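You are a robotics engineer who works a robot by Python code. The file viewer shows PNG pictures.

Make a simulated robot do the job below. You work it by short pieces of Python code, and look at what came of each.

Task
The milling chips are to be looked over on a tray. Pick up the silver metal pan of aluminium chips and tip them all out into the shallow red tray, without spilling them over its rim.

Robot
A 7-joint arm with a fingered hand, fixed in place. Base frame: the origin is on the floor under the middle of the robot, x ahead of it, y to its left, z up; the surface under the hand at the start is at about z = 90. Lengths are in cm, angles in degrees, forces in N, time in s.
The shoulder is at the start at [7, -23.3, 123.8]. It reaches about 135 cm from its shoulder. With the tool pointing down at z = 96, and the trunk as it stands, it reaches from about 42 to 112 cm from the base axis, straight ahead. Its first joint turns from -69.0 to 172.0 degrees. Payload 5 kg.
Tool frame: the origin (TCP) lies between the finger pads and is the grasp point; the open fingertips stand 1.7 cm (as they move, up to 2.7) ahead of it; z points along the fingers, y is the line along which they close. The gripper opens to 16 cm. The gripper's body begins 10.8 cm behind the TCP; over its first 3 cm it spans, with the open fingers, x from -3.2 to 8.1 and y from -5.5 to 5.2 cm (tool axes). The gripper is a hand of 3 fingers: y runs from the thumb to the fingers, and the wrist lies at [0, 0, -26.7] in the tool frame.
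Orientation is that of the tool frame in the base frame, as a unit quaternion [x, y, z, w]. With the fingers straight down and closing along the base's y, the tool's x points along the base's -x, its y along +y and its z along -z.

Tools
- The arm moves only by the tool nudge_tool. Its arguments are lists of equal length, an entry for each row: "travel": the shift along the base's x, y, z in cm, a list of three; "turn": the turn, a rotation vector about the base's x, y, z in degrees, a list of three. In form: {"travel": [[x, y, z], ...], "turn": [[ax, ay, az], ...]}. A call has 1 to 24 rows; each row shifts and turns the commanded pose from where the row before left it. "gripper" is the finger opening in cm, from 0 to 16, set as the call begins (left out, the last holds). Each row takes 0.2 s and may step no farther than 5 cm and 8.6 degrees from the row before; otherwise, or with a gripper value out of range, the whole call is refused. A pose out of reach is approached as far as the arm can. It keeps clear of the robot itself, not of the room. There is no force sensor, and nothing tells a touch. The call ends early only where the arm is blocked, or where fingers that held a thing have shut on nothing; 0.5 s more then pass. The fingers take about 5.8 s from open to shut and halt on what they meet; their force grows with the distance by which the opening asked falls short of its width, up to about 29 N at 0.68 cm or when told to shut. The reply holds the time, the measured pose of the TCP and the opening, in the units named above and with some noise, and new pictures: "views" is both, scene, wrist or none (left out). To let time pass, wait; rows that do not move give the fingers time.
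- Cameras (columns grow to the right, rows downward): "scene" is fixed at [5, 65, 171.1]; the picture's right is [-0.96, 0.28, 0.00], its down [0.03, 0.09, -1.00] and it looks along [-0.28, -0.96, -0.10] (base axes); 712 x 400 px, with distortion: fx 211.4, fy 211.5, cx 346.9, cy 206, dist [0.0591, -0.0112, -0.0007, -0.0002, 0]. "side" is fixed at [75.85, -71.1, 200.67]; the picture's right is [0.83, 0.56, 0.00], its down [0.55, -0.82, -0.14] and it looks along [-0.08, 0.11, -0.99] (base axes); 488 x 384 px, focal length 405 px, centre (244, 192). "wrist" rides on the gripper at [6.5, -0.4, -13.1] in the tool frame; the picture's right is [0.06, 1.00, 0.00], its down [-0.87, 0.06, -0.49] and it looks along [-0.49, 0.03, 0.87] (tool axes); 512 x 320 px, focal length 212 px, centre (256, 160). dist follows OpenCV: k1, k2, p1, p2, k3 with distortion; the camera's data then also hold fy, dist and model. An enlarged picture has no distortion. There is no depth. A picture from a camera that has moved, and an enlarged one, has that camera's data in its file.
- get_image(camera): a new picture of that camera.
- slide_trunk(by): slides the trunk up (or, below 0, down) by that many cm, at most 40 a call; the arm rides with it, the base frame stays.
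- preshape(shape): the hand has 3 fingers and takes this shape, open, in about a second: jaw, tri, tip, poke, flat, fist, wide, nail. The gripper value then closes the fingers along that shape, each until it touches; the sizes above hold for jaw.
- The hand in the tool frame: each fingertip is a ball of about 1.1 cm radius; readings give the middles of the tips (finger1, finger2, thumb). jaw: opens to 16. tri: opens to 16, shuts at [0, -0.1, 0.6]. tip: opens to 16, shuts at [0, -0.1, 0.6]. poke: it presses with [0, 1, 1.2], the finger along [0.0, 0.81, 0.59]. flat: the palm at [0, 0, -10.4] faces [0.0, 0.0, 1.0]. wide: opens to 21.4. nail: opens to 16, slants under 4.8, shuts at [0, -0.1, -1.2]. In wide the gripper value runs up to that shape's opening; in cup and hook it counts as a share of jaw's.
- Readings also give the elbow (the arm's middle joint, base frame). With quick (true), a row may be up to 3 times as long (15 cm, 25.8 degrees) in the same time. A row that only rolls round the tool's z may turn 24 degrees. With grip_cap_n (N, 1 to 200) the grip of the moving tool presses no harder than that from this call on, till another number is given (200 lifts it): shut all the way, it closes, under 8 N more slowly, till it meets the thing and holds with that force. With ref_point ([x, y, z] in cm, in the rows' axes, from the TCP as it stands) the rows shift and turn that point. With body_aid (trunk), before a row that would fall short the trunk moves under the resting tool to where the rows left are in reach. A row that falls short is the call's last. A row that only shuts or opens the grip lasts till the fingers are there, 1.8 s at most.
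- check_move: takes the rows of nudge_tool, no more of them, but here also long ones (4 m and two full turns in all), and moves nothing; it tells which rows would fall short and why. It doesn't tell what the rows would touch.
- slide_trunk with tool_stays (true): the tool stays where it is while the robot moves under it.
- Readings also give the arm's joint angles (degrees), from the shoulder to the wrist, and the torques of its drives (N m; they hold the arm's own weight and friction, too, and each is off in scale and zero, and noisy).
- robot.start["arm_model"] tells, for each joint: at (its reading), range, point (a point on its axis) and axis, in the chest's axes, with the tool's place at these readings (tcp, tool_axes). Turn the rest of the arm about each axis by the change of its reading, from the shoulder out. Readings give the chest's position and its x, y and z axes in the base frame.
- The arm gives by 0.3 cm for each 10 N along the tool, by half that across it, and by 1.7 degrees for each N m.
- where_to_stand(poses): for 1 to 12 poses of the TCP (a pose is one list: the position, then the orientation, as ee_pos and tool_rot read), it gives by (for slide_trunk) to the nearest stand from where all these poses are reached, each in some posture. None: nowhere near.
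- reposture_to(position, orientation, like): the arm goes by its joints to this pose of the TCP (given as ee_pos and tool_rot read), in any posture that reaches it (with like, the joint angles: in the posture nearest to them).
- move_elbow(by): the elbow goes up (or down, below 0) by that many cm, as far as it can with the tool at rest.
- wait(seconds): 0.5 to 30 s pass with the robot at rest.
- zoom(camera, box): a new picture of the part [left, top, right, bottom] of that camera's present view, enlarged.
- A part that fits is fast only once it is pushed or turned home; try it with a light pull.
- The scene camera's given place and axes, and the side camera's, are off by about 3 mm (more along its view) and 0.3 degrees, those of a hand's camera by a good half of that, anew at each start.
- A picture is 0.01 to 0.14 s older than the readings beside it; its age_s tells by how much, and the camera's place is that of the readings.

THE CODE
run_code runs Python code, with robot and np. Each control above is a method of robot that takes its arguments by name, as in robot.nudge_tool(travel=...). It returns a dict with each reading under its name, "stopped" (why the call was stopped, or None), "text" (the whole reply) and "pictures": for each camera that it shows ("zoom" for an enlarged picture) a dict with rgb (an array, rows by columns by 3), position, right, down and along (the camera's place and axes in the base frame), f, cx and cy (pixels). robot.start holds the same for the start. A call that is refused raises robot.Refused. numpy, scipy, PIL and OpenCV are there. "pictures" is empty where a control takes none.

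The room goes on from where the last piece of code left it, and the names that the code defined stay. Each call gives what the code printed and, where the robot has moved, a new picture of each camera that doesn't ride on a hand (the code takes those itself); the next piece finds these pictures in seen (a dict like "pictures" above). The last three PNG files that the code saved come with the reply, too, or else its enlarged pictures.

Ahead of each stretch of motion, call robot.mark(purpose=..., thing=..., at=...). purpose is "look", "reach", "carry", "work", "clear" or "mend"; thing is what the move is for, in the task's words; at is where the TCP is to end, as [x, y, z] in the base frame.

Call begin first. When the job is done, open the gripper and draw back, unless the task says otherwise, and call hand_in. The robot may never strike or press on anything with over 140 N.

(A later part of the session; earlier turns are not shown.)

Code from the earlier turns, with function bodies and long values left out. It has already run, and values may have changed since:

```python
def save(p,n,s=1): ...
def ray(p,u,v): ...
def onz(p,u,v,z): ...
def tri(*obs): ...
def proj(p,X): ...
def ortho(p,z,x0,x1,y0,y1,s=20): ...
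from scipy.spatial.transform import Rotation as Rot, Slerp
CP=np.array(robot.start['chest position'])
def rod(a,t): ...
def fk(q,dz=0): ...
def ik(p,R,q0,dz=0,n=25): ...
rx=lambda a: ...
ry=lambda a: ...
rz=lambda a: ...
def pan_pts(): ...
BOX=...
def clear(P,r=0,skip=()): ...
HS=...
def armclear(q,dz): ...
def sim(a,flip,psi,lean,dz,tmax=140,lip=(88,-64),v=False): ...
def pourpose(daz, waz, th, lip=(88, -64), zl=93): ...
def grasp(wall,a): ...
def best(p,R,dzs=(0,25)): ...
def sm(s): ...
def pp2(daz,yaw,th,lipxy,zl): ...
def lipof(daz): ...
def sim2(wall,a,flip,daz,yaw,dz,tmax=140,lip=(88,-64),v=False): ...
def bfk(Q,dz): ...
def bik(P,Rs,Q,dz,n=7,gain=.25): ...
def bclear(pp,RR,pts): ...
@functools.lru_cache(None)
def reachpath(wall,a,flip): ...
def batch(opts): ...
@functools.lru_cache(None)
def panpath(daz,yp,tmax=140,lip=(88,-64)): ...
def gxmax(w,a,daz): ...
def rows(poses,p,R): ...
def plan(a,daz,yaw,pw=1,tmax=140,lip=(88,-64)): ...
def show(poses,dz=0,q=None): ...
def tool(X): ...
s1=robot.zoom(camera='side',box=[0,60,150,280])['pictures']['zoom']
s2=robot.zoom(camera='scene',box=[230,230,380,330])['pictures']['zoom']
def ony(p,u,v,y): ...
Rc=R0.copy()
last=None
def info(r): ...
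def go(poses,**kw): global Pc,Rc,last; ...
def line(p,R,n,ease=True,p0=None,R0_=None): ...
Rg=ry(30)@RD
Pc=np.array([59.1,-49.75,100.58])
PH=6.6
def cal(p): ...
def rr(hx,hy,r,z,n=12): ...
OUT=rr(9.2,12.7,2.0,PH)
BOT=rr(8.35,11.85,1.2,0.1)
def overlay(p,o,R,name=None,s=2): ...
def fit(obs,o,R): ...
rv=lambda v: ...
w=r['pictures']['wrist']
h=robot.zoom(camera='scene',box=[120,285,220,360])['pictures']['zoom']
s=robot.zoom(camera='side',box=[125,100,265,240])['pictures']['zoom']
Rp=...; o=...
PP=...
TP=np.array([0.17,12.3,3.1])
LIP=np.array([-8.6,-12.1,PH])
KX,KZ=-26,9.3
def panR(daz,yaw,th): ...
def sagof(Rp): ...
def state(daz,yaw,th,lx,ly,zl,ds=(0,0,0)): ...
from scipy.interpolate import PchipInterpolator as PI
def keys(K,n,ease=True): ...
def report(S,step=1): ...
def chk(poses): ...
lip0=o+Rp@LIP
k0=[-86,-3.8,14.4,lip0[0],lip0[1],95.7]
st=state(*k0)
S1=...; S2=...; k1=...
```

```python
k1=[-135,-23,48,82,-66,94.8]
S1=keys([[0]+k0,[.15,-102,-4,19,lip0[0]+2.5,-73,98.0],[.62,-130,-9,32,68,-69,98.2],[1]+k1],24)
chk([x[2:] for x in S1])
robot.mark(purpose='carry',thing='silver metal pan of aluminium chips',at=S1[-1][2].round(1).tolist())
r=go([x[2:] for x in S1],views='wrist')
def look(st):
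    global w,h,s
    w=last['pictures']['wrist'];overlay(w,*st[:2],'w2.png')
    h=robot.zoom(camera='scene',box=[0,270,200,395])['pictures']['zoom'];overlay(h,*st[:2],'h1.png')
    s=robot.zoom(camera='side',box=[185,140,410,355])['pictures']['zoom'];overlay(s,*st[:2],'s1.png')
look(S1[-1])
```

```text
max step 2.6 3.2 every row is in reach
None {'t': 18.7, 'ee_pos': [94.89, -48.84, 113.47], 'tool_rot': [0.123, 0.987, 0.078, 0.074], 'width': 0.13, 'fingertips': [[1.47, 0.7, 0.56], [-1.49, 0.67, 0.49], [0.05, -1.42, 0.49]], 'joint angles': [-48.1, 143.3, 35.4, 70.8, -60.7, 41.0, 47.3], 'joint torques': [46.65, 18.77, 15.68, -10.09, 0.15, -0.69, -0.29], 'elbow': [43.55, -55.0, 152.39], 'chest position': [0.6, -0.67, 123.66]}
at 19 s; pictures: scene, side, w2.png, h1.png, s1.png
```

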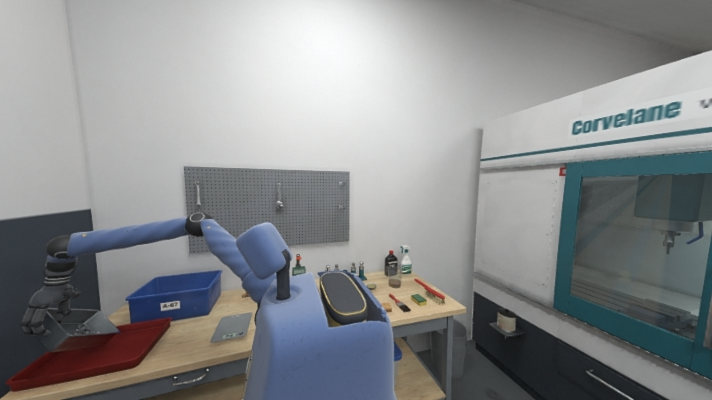

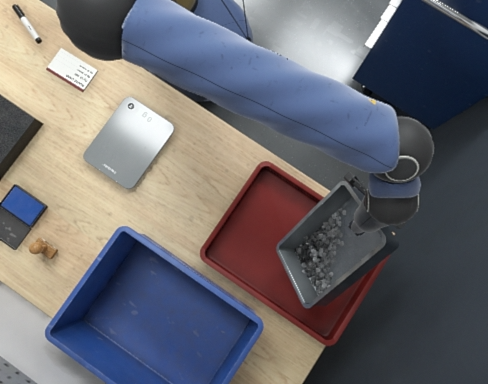

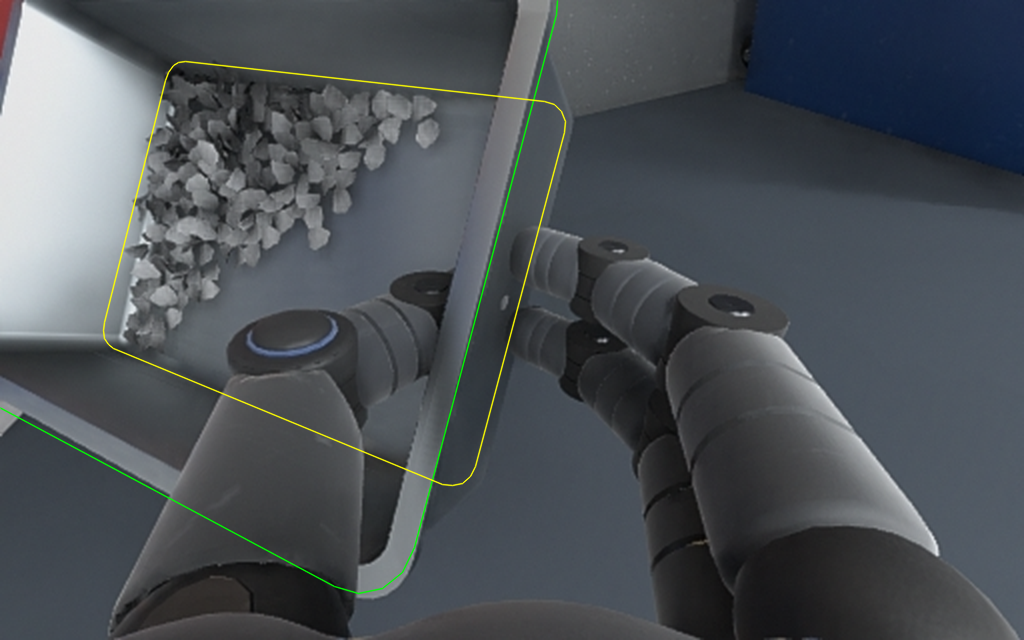

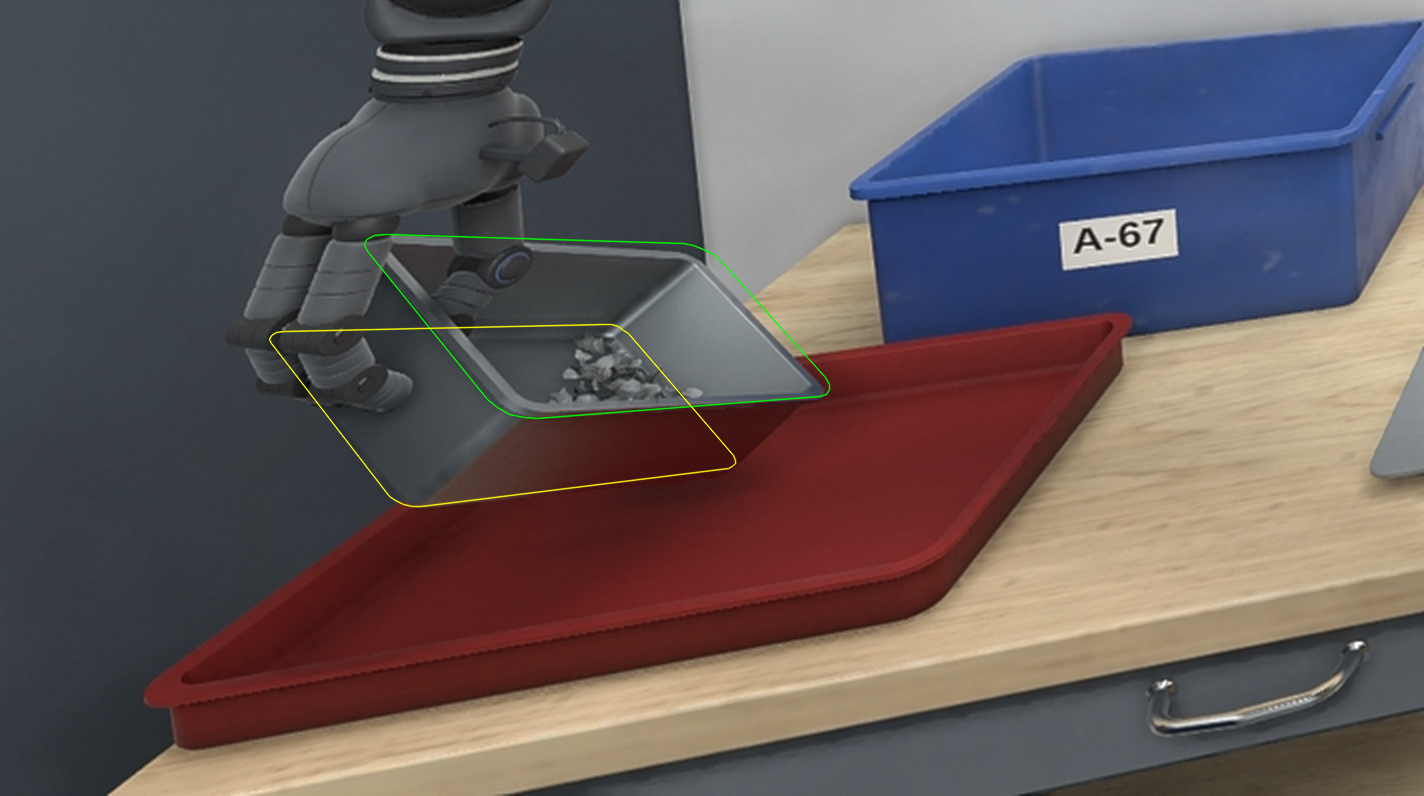

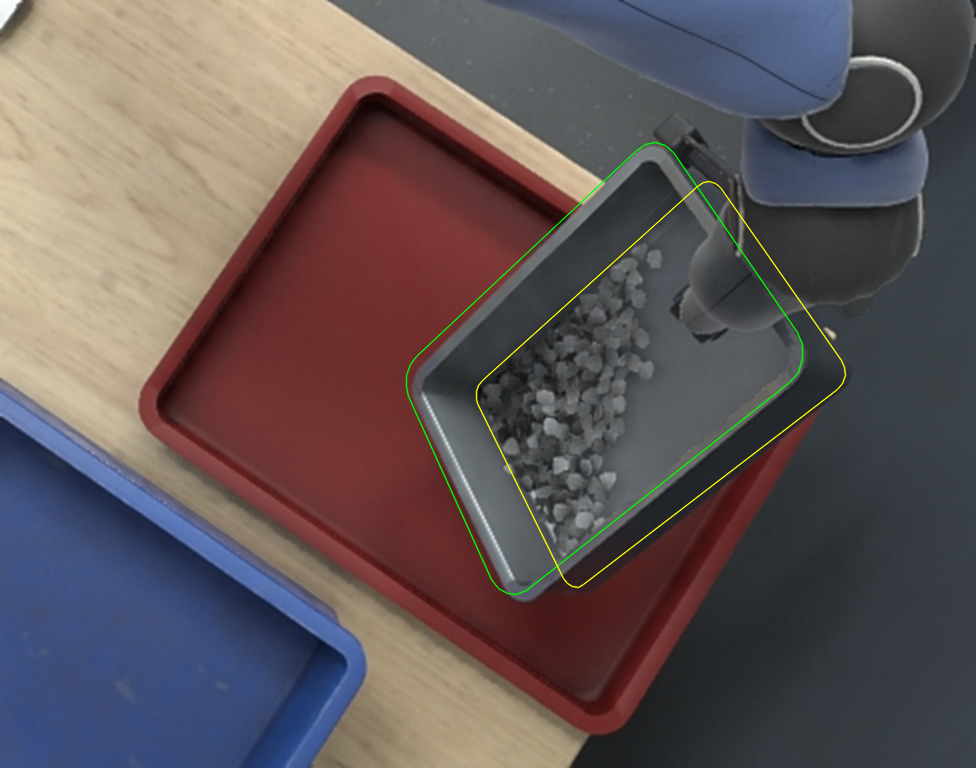

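```python
o,Rp=fit([(s,'NW',655,151),(s,'SW',413,380),(s,'SE',521,594),(s,'NE',800,360),(h,'NW',515,408),(h,'SW',823,393),(h,'SE',693,258),(w,'se',125,343),(w,'NE',385,580)],*S1[-1][:2])
print(sagof(Rp),o+Rp@LIP)
k2=[-130,-40,92,88.5,-65,93.3]
S2=keys([[0]+k1,[.4,-131,-34,65,87,-65.3,93.6],[1]+k2],24)
report(S2,6);chk([x[2:] for x in S2])
robot.mark(purpose='work',thing='tip the aluminium chips into the shallow red tray',at=[76,-53,114])
r=go([x[2:] for x in S2],views='wrist');look(S2[-1])
```

```text
rms 0.22 o [ 95.  -58.  104.8] rot [ 28.  -39.1 -20.5] tilt 47.8 daz -133.0 low 94.6 tcp in pan [ 0.1  12.25  3.04] sag(tool) [-22.8   1.3   0.1]
[-21.75398138   0.           0.98268635] [ 82.43007177 -66.07582228  98.33825028]
0 tilt 48 [ 94.9 -49.  113.7] pan (4.8, 'table') hand (21.0, 'wall') arm (21.0, 'wall') [-49. 143.  36.  69. -61.  41.  46.] 0.0 el [ 44. -55. 152.]
6 tilt 59 [ 97.7 -51.6 115.2] pan (3.9, 'table') hand (19.4, 'wall') arm (19.4, 'wall') [-51. 134.  45.  71. -55.  35.  51.] 0.0 el [ 41. -62. 148.]
12 tilt 72 [ 96.2 -53.7 116.6] pan (3.5, 'table') hand (22.7, 'bin') arm (22.7, 'bin') [-48. 121.  47.  83. -43.  24.  56.] 0.0 el [ 32. -70. 143.]
18 tilt 85 [ 92.3 -55.2 117.3] pan (3.3, 'table') hand (19.7, 'bin') arm (16.2, 'gauge') [-46. 107.  48.  95. -30.  15.  53.] 0.0 el [ 23. -76. 135.]
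23 tilt 92 [ 89.6 -55.7 117.8] pan (3.1, 'bin') hand (18.2, 'bin') arm (9.6, 'gauge') [-46. 100.  49. 100. -22.  13.  48.] 0.0 el [ 18. -78. 130.]
max step 0.9 2.9 every row is in reach
None {'t': 24.5, 'ee_pos': [89.55, -55.8, 117.52], 'tool_rot': [0.13, 0.822, 0.336, 0.441], 'width': 0.09, 'fingertips': [[1.43, 0.93, 0.63], [-1.5, 0.5, 0.45], [0.02, -1.29, 0.44]], 'joint angles': [-44.3, 99.9, 47.0, 100.7, -22.6, 12.4, 48.7], 'joint torques': [26.85, 35.4, 27.29, -1.45, 2.68, -0.35, -0.43], 'elbow': [17.38, -78.33, 130.88], 'chest position': [0.39, -0.9, 123.79]}
at 25 s; pictures: scene, side, w2.png, h1.png, s1.png
```

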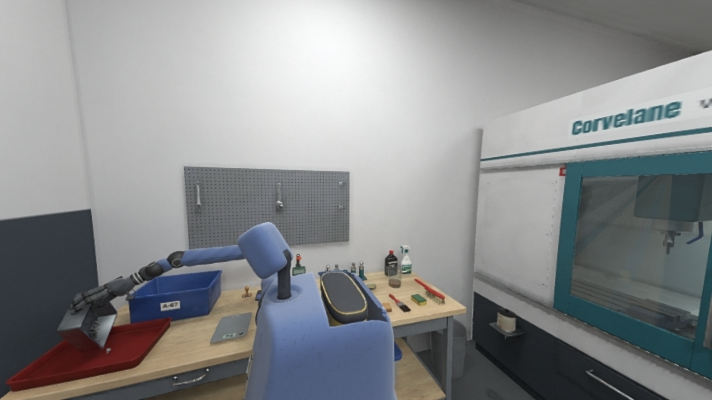

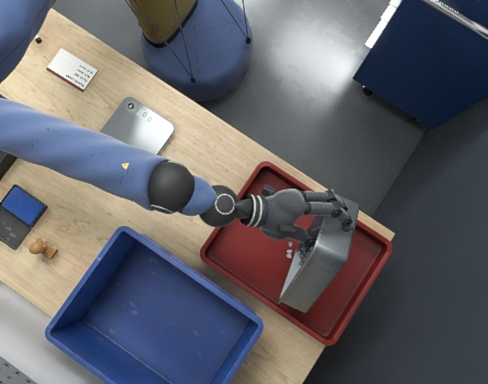

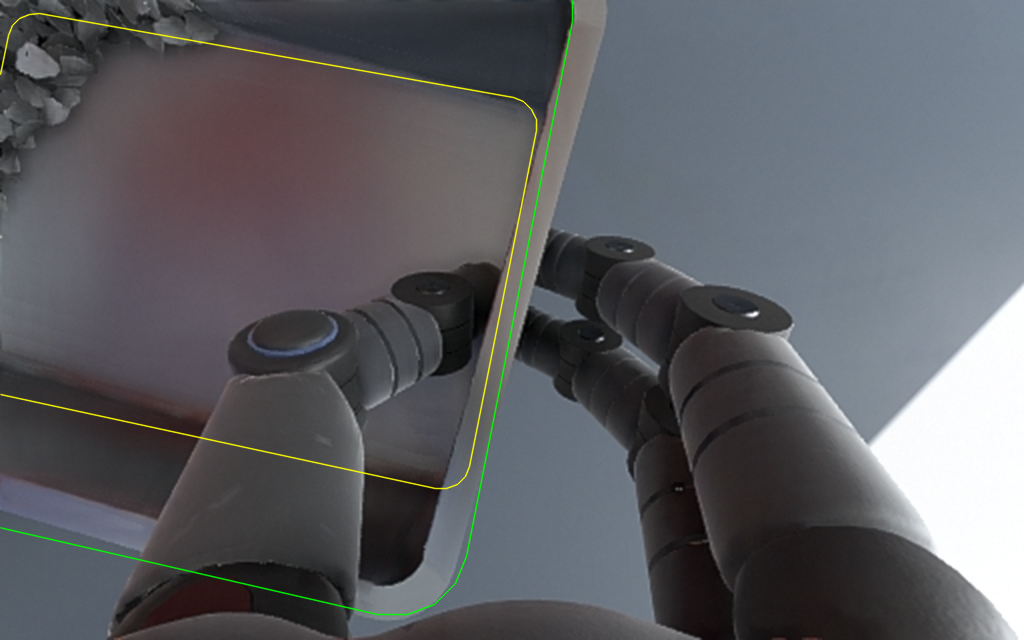

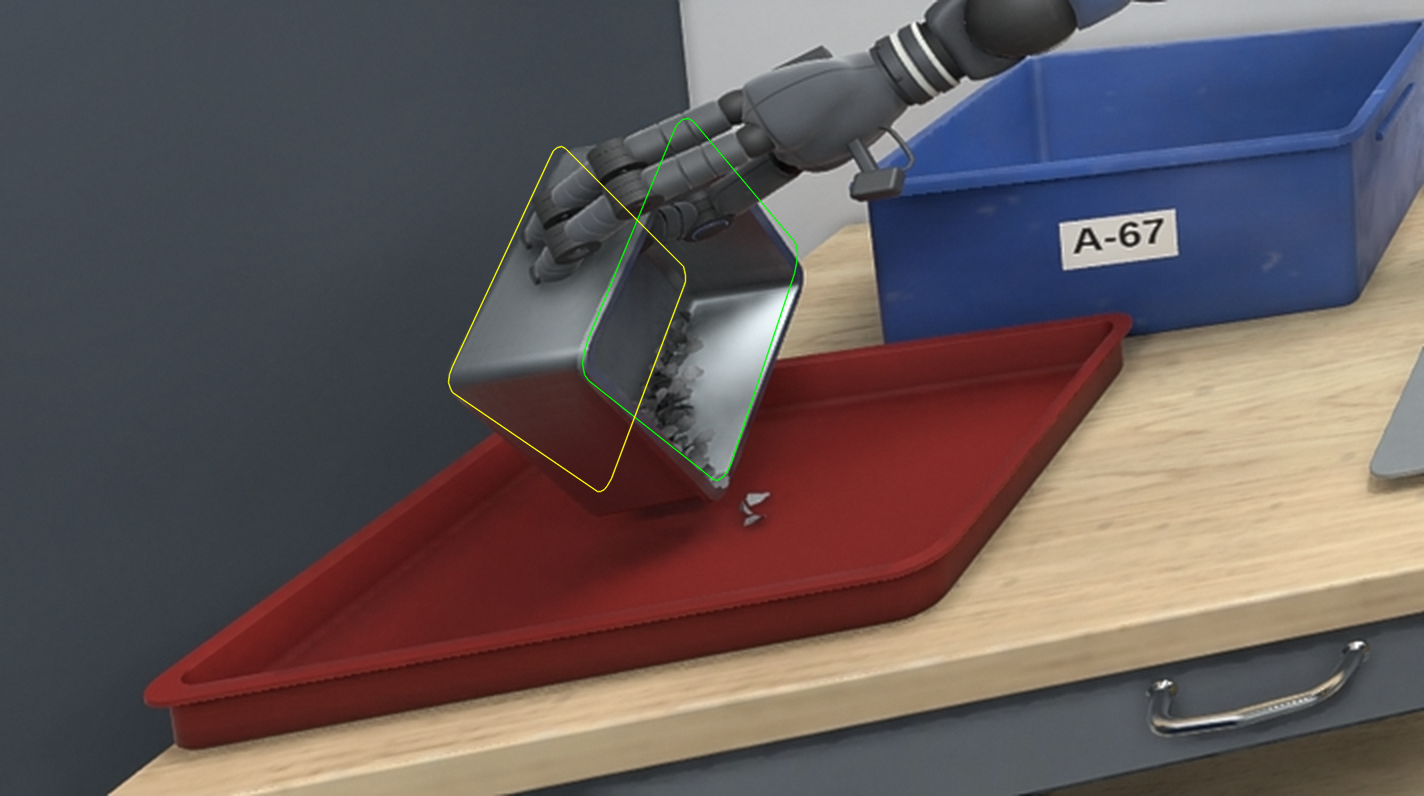

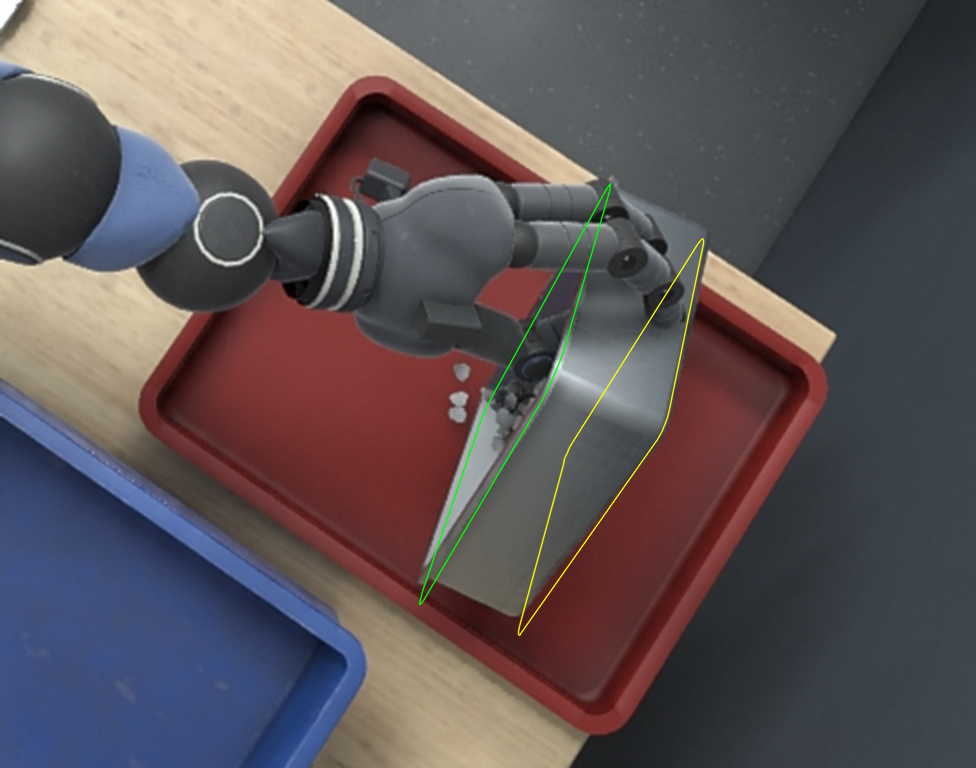

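```python
o,Rp=fit([(s,'NW',612,186),(s,'SW',486,395),(s,'SE',424,572),(s,'se',515,612),(s,'NE',556,368),(s,'nw',705,240),(h,'NW',586,366),(h,'SW',716,492),(h,'SE',798,280),(h,'nw',452,387),(w,'NE',412,578),(w,'ne',440,470)],*S2[-1][:2])
print(sagof(Rp),o+Rp@LIP)
overlay(h,o,Rp,'h1.png')
print('plate corner',onz(s1,150/2,224/2,90),[onz(s1,125/2,205/2,z).round(1) for z in (94,95,96)])
for uv in ((605,300),(710,297),(655,218),(650,198)):print([ony(cal(s2),uv[0]/2,uv[1]/2,y) for y in (-78,-86,-94)])
g=robot.zoom(camera='scene',box=[110,200,340,350])['pictures']['zoom'];save(g,'g.png',2)
for k3 in ([-135,-40,140,93,-64,95],[-140,-32,145,93,-64,96],[-150,-25,145,93,-64,96]):
    S3=keys([[0]+k2,[.5,(k2[0]+k3[0])/2,(k2[1]+k3[1])/2,118,92,-64.5,94.5],[1]+k3],12,False);report(S3,2);chk([x[2:] for x in S3])
```

```text
rms 0.3 o [ 94.  -62.1 107.5] rot [ 48.2 -80.1 -34.1] tilt 91.6 daz -127.0 low 92.4 tcp in pan [ 0.54 12.26  3.12] sag(tool) [-8.3 -0.3  8.1]
[-7.18086016  0.          4.97306833] [ 87.96263794 -63.49189488  92.46713405]
plate corner [  9.44873097 -74.13283277  90.        ] [array([  9.3, -73.9,  94. ]), array([  9.9, -73.9,  95. ]), array([ 10.5, -73.9,  96. ])]
[array([  0.4 , -78.  , 116.28]), array([  0.22, -86.  , 113.21]), array([ 3.0000e-02, -9.4000e+01,  1.1014e+02])]
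[array([ -8.22, -78.  , 115.59]), array([ -8.89, -86.  , 112.48]), array([ -9.56, -94.  , 109.37])]
[array([ -3.82, -78.  , 122.92]), array([ -4.24, -86.  , 120.22]), array([ -4.66, -94.  , 117.51])]
[array([ -3.45, -78.  , 124.67]), array([ -3.85, -86.  , 122.07]), array([ -4.25, -94.  , 119.47])]
0 tilt 97 [ 88.4 -55.8 118.1] pan (3.0, 'bin') hand (16.7, 'bin') arm (6.8, 'gauge') [-46.  97.  47. 102. -16.  13.  45.] 0.0 el [ 16. -79. 128.]
2 tilt 106 [ 86.2 -55.8 118.2] pan (3.0, 'bin') hand (12.5, 'bin') arm (2.5, 'gauge') [-48.  92.  44. 105.  -3.  13.  39.] 0.0 el [ 12. -79. 125.]
4 tilt 114 [ 83.8 -55.7 117.7] pan (3.1, 'bin') hand (8.7, 'bin') arm (0.6, 'gauge') [-49.  90.  39. 106.  12.  15.  34.] 0.0 el [ 11. -80. 123.]
6 tilt 122 [ 81.4 -55.5 116.7] pan (3.3, 'bin') hand (6.4, 'bin') arm (0.9, 'gauge') [-50.  90.  31. 105.  30.  18.  30.] 0.0 el [ 11. -80. 123.]
8 tilt 129 [ 79.3 -55.1 115.3] pan (3.6, 'bin') hand (6.0, 'bin') arm (3.3, 'bin') [-53.  96.  22. 103.  52.  19.  30.] 0.0 el [ 15. -79. 125.]
10 tilt 137 [ 77.3 -54.6 113.7] pan (3.9, 'bin') hand (4.7, 'rimW') arm (0.8, 'table') [-63. 103.  19.  99.  74.  18.  30.] 0.0 el [ 21. -78. 127.]
11 tilt 140 [ 76.4 -54.4 112.8] pan (4.1, 'bin') hand (3.2, 'rimW') arm (-1.0, 'table') [-66. 108.  16.  96.  84.  16.  29.] 1.2 el [ 25. -77. 128.]
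max step 1.3 5.9 every row is in reach
0 tilt 96 [ 88.5 -55.6 117.9] pan (3.1, 'bin') hand (16.9, 'bin') arm (7.1, 'gauge') [-46.  97.  47. 102. -17.  13.  45.] 0.0 el [ 16. -79. 129.]
2 tilt 105 [ 86.3 -55.3 117.9] pan (3.2, 'bin') hand (13.1, 'bin') arm (2.9, 'gauge') [-48.  92.  45. 105.  -4.  13.  38.] 0.0 el [ 13. -79. 125.]
4 tilt 114 [ 83.8 -55.  117.3] pan (3.5, 'bin') hand (9.4, 'bin') arm (0.6, 'gauge') [-49.  90.  39. 106.  10.  15.  32.] 0.0 el [ 11. -80. 123.]
6 tilt 122 [ 81.1 -54.6 116.3] pan (3.7, 'bin') hand (6.9, 'bin') arm (0.7, 'gauge') [-50.  90.  31. 106.  29.  18.  27.] 0.0 el [ 11. -80. 123.]
8 tilt 131 [ 78.5 -54.2 114.8] pan (4.0, 'bin') hand (6.5, 'bin') arm (3.7, 'bin') [-54.  96.  21. 103.  54.  20.  26.] 0.0 el [ 15. -79. 125.]
10 tilt 140 [ 76.1 -53.6 112.8] pan (4.3, 'bin') hand (3.4, 'rimW') arm (-1.1, 'table') [-66. 106.  17.  97.  81.  18.  26.] 0.2 el [ 24. -77. 127.]
11 tilt 145 [ 75.  -53.3 111.7] pan (4.5, 'bin') hand (1.6, 'table') arm (1.6, 'table') [-66. 108.  21.  95.  84.  18.  24.] 7.3 el [ 26. -76. 128.]
max step 1.6 5.6 every row is in reach
0 tilt 96 [ 88.5 -55.2 117.8] pan (3.3, 'bin') hand (17.3, 'bin') arm (7.1, 'gauge') [-46.  97.  47. 102. -17.  11.  45.] 0.0 el [ 16. -79. 129.]
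2 tilt 105 [ 86.4 -54.2 117.5] pan (3.7, 'bin') hand (14.5, 'bin') arm (3.1, 'gauge') [-47.  93.  44. 107.  -5.   8.  36.] 0.0 el [ 13. -79. 125.]
4 tilt 114 [ 84.1 -53.1 116.6] pan (4.3, 'table') hand (12.2, 'bin') arm (1.0, 'gauge') [-49.  90.  39. 110.   9.   8.  27.] 0.0 el [ 11. -80. 123.]
6 tilt 122 [ 81.8 -51.9 115.2] pan (4.7, 'table') hand (9.9, 'rimW') arm (1.3, 'gauge') [-50.  91.  31. 111.  27.   9.  19.] 0.0 el [ 11. -80. 123.]
8 tilt 131 [ 79.8 -50.6 113.4] pan (5.2, 'table') hand (6.1, 'rimW') arm (5.9, 'rimW') [-55.  97.  21. 109.  50.  10.  13.] 0.0 el [ 16. -79. 126.]
10 tilt 140 [ 78.1 -49.3 111.4] pan (5.7, 'table') hand (2.5, 'rimW') arm (-0.5, 'table') [-66. 107.  18. 105.  74.   9.   8.] 0.0 el [ 25. -77. 128.]
11 tilt 145 [ 77.4 -48.6 110.3] pan (5.9, 'rimN') hand (1.0, 'rimW') arm (-0.2, 'table') [-66. 113.  16. 103.  84.   7.   5.] 5.1 el [ 29. -75. 130.]
max step 1.5 5.6 would fall short: row 12 (row 12: joint 1, 5 at its end (1 is at the shoulder); short by 0.7 cm and 3.0 degrees; another posture of the arm reaches the last pose; with body_aid the robot looks for a place from which the rows are in reach)
at 25 s; pictures: scene, side, h1.png, g.png
```

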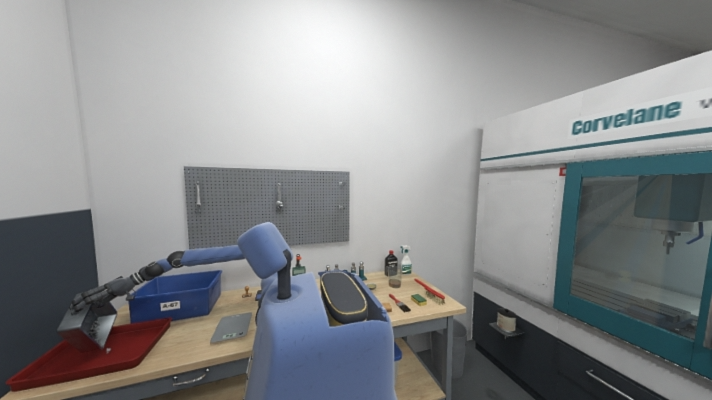

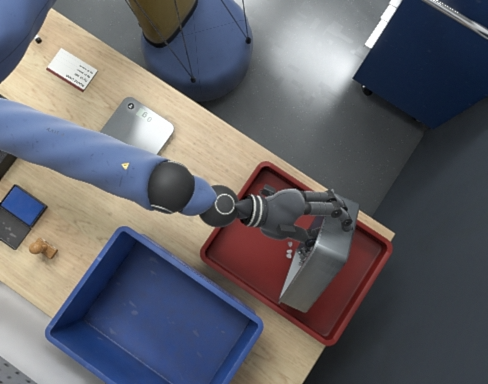

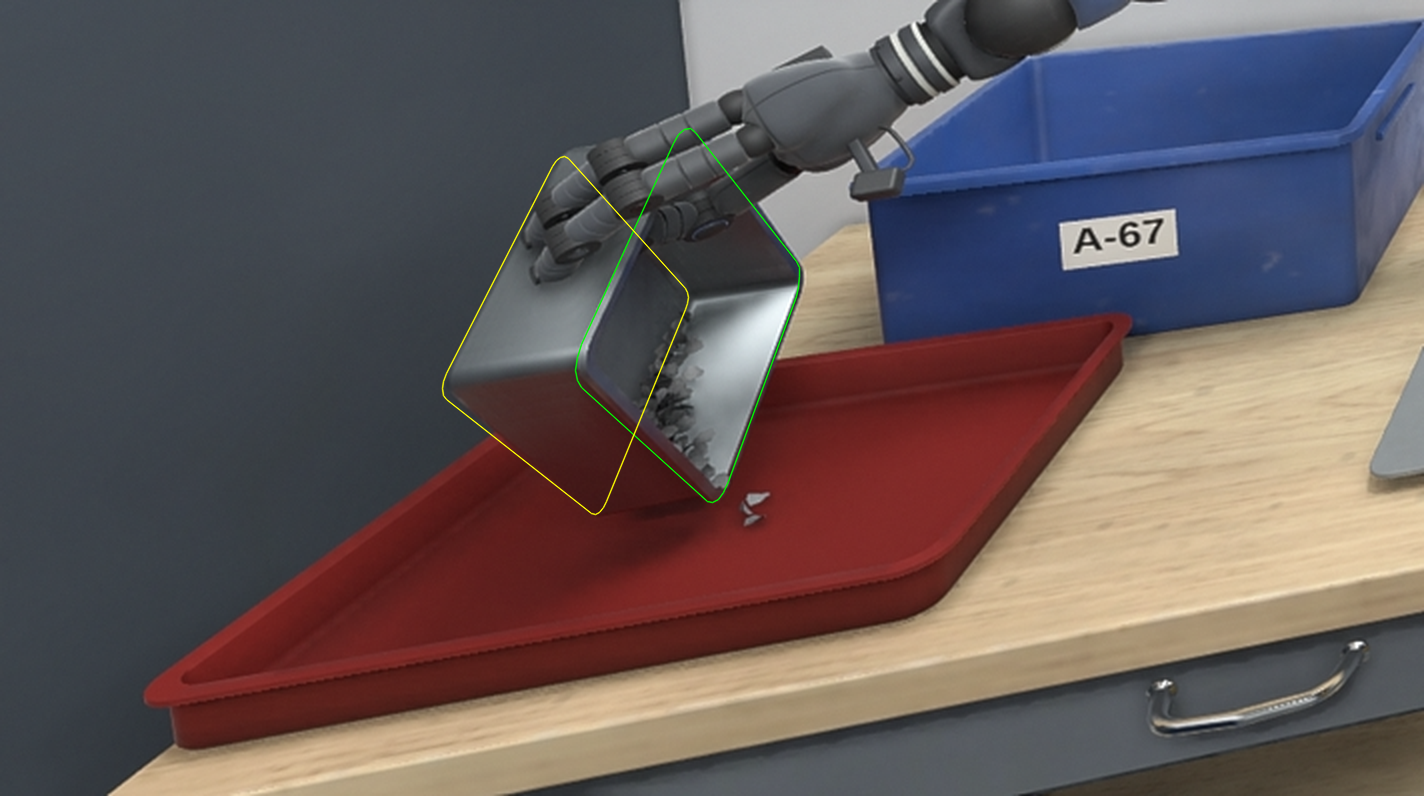

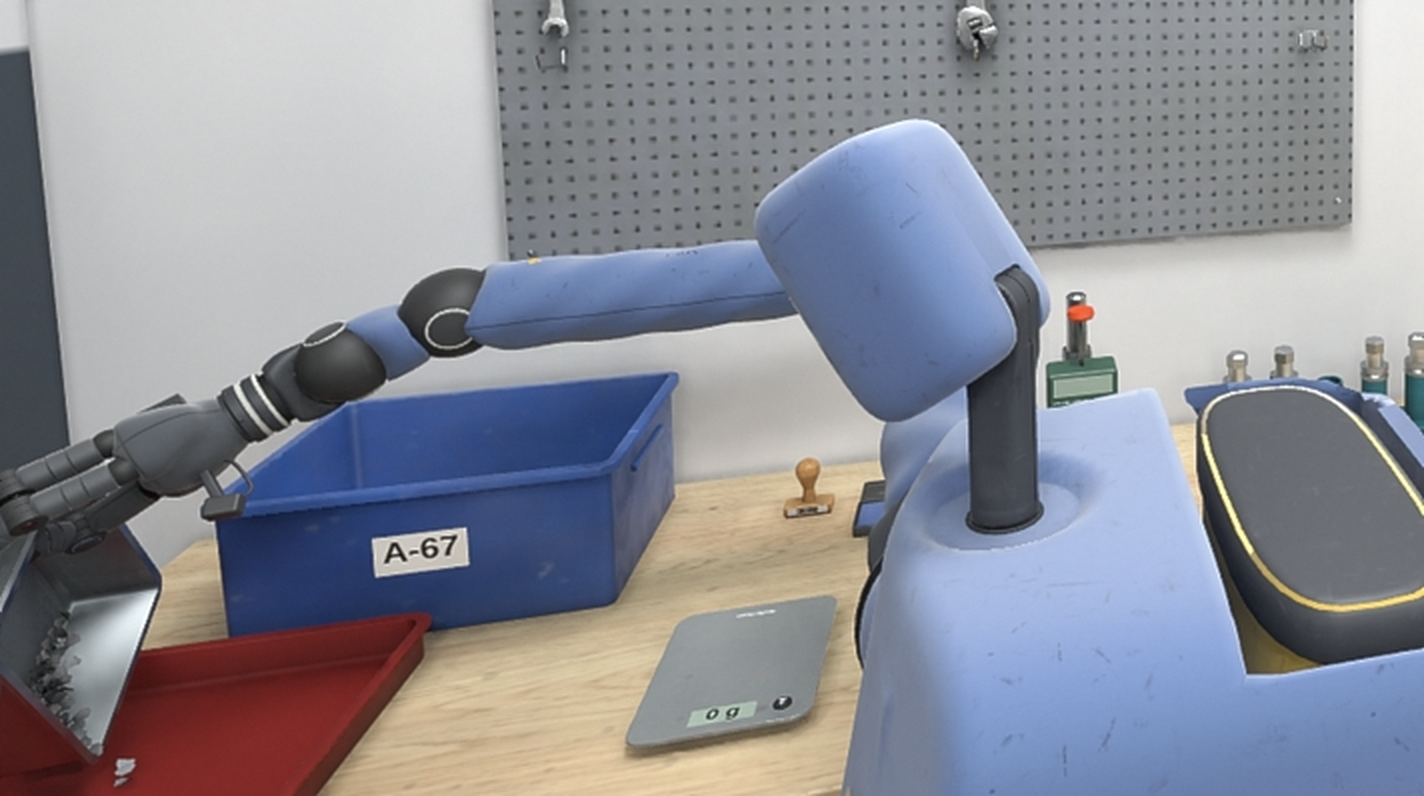

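```python
BOX['gauge']=([-10,-98,90],[1,-78,116]);BOX['knob']=([-6,-98,90],[-2,-78,124])
k3=[-135,-39,122,92,-64.8,95.6]
S3=keys([[0]+k2,[1]+k3],24)
report(S3,6);chk([x[2:] for x in S3])
r=go([x[2:] for x in S3],views='wrist');look(S3[-1])
```

```text
0 tilt 92 [ 89.5 -55.7 117.8] pan (3.1, 'bin') hand (18.2, 'bin') arm (14.7, 'knob') [-45. 100.  47. 100. -22.  13.  48.] 0.0 el [ 18. -78. 131.]
6 tilt 100 [ 87.3 -55.7 118.3] pan (3.0, 'bin') hand (15.7, 'bin') arm (10.3, 'knob') [-46.  95.  46. 104. -13.  12.  43.] 0.0 el [ 14. -79. 127.]
12 tilt 108 [ 84.8 -55.4 118.3] pan (3.1, 'bin') hand (12.1, 'bin') arm (6.4, 'gauge') [-47.  90.  43. 107.   0.  12.  36.] 0.0 el [ 11. -80. 123.]
18 tilt 117 [ 82.5 -55.1 117.8] pan (3.3, 'bin') hand (9.1, 'bin') arm (4.4, 'gauge') [-47.  88.  36. 108.  16.  13.  29.] 0.0 el [ 10. -80. 122.]
23 tilt 122 [ 81.4 -54.8 117.4] pan (3.4, 'bin') hand (8.0, 'bin') arm (4.7, 'bin') [-47.  89.  30. 108.  26.  15.  27.] 0.0 el [ 10. -80. 122.]
max step 0.4 1.9 every row is in reach
None {'t': 30.6, 'ee_pos': [81.39, -54.76, 117.27], 'tool_rot': [-0.006, 0.632, 0.388, 0.67], 'width': 0.22, 'fingertips': [[1.54, 1.04, 0.57], [-1.53, 0.51, 0.45], [-0.03, -1.14, 0.34]], 'joint angles': [-51.9, 88.8, 36.1, 108.9, 25.2, 14.2, 26.1], 'joint torques': [20.43, 30.35, 25.97, 3.77, 3.1, -0.23, -0.58], 'elbow': [10.08, -79.53, 122.15], 'chest position': [0.32, -0.69, 123.8]}
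at 31 s; pictures: scene, side, w2.png, h1.png, s1.png
```

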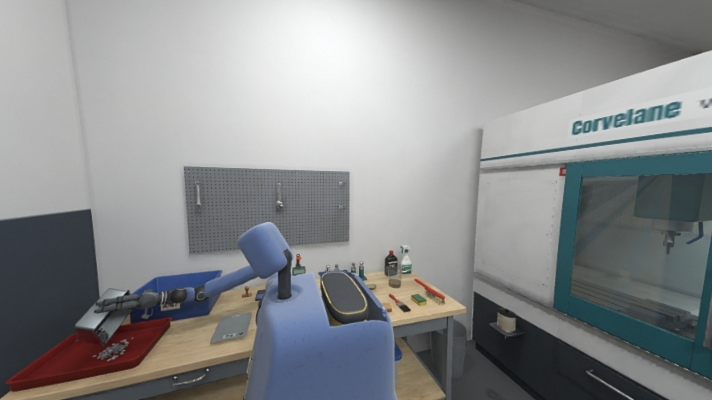

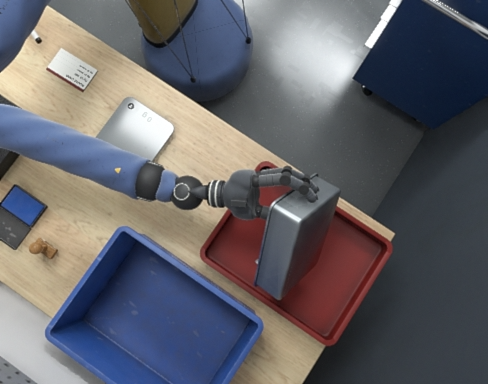

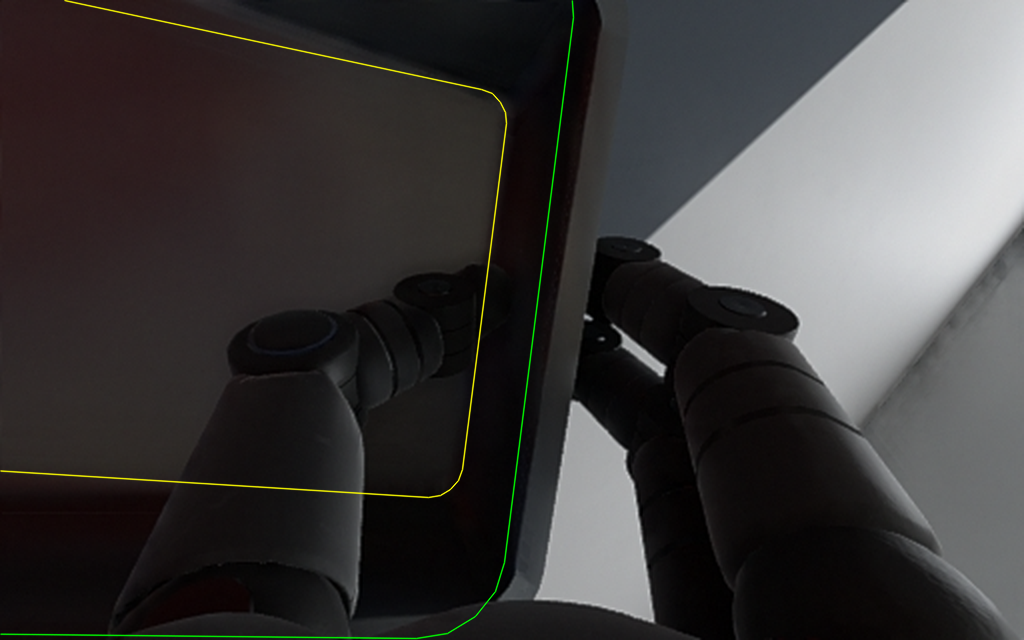

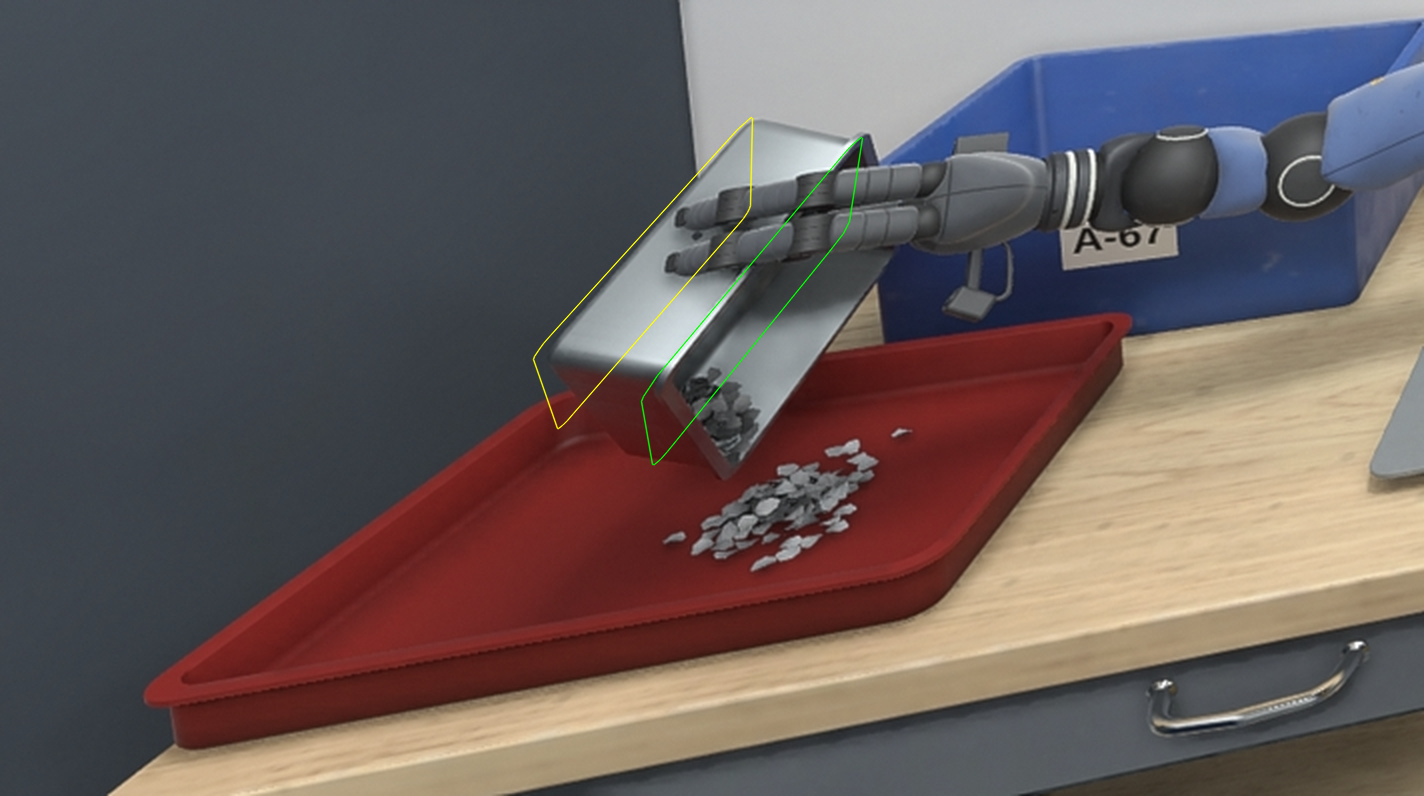

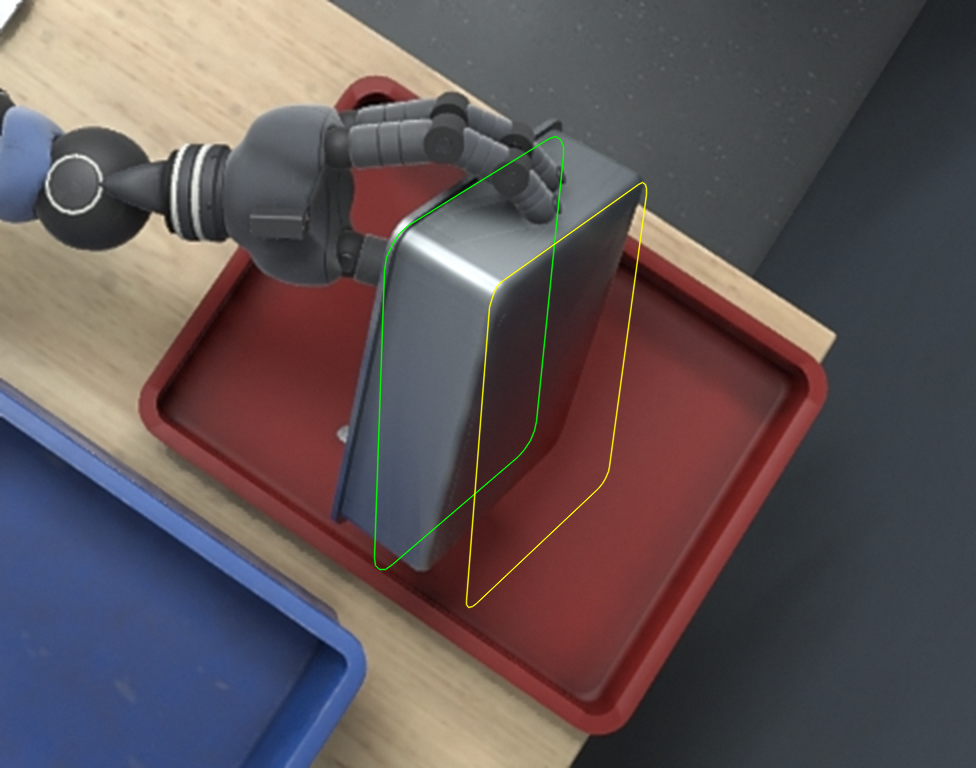

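```python
o,Rp=fit([(s,'NW',554,128),(s,'SE',340,516),(s,'se',425,568),(s,'NE',398,228),(s,'nw',640,184),(s,'ne',498,288),(h,'NW',667,378),(h,'SW',727,470),(h,'NE',862,140),(h,'nw',552,360),(h,'ne',757,122)],*S3[-1][:2])
print(sagof(Rp),o+Rp@LIP,Rg.T@Rp.T@[0,0,-1], Rc.T@[0,0,-1])
overlay(h,o,Rp,'h1.png');overlay(s,o,Rp,'s1.png')
for uv in ((675,538),(900,433),(765,563),(780,505)):print(onz(cal(h),uv[0]/2,uv[1]/2,90.6).round(1))
print(fk(np.array(last['joint angles']))[2].round(1))
```

```text
rms 0.29 o [ 87.7 -62.4 110.2] rot [  47.9 -106.4  -30.9] tilt 114.3 daz -132.0 low 94.0 tcp in pan [ 0.24 11.82  2.86] sag(tool) [11.9  1.8 12.4]
[1.40371112 0.         6.78112593] [ 87.76324014 -63.99706731  94.06796234] [ 0.72915333 -0.68221743 -0.05398889] [ 0.85327284 -0.48232195 -0.19821957]
[ 90.1 -62.4  90.6]
[ 81.1 -71.8  90.6]
[ 81.8 -57.5  90.6]
[ 84.9 -64.4  90.6]
[[  7.  -14.6 123.7]
 [  7.  -23.4 123.7]
 [  6.8 -40.2 123.5]
 [  9.8 -79.6 122. ]
 [ 49.7 -69.9 110.8]
 [ 58.6 -67.3 112.5]
 [ 63.3 -64.6 113.6]]
at 31 s; pictures: h1.png, s1.png
```

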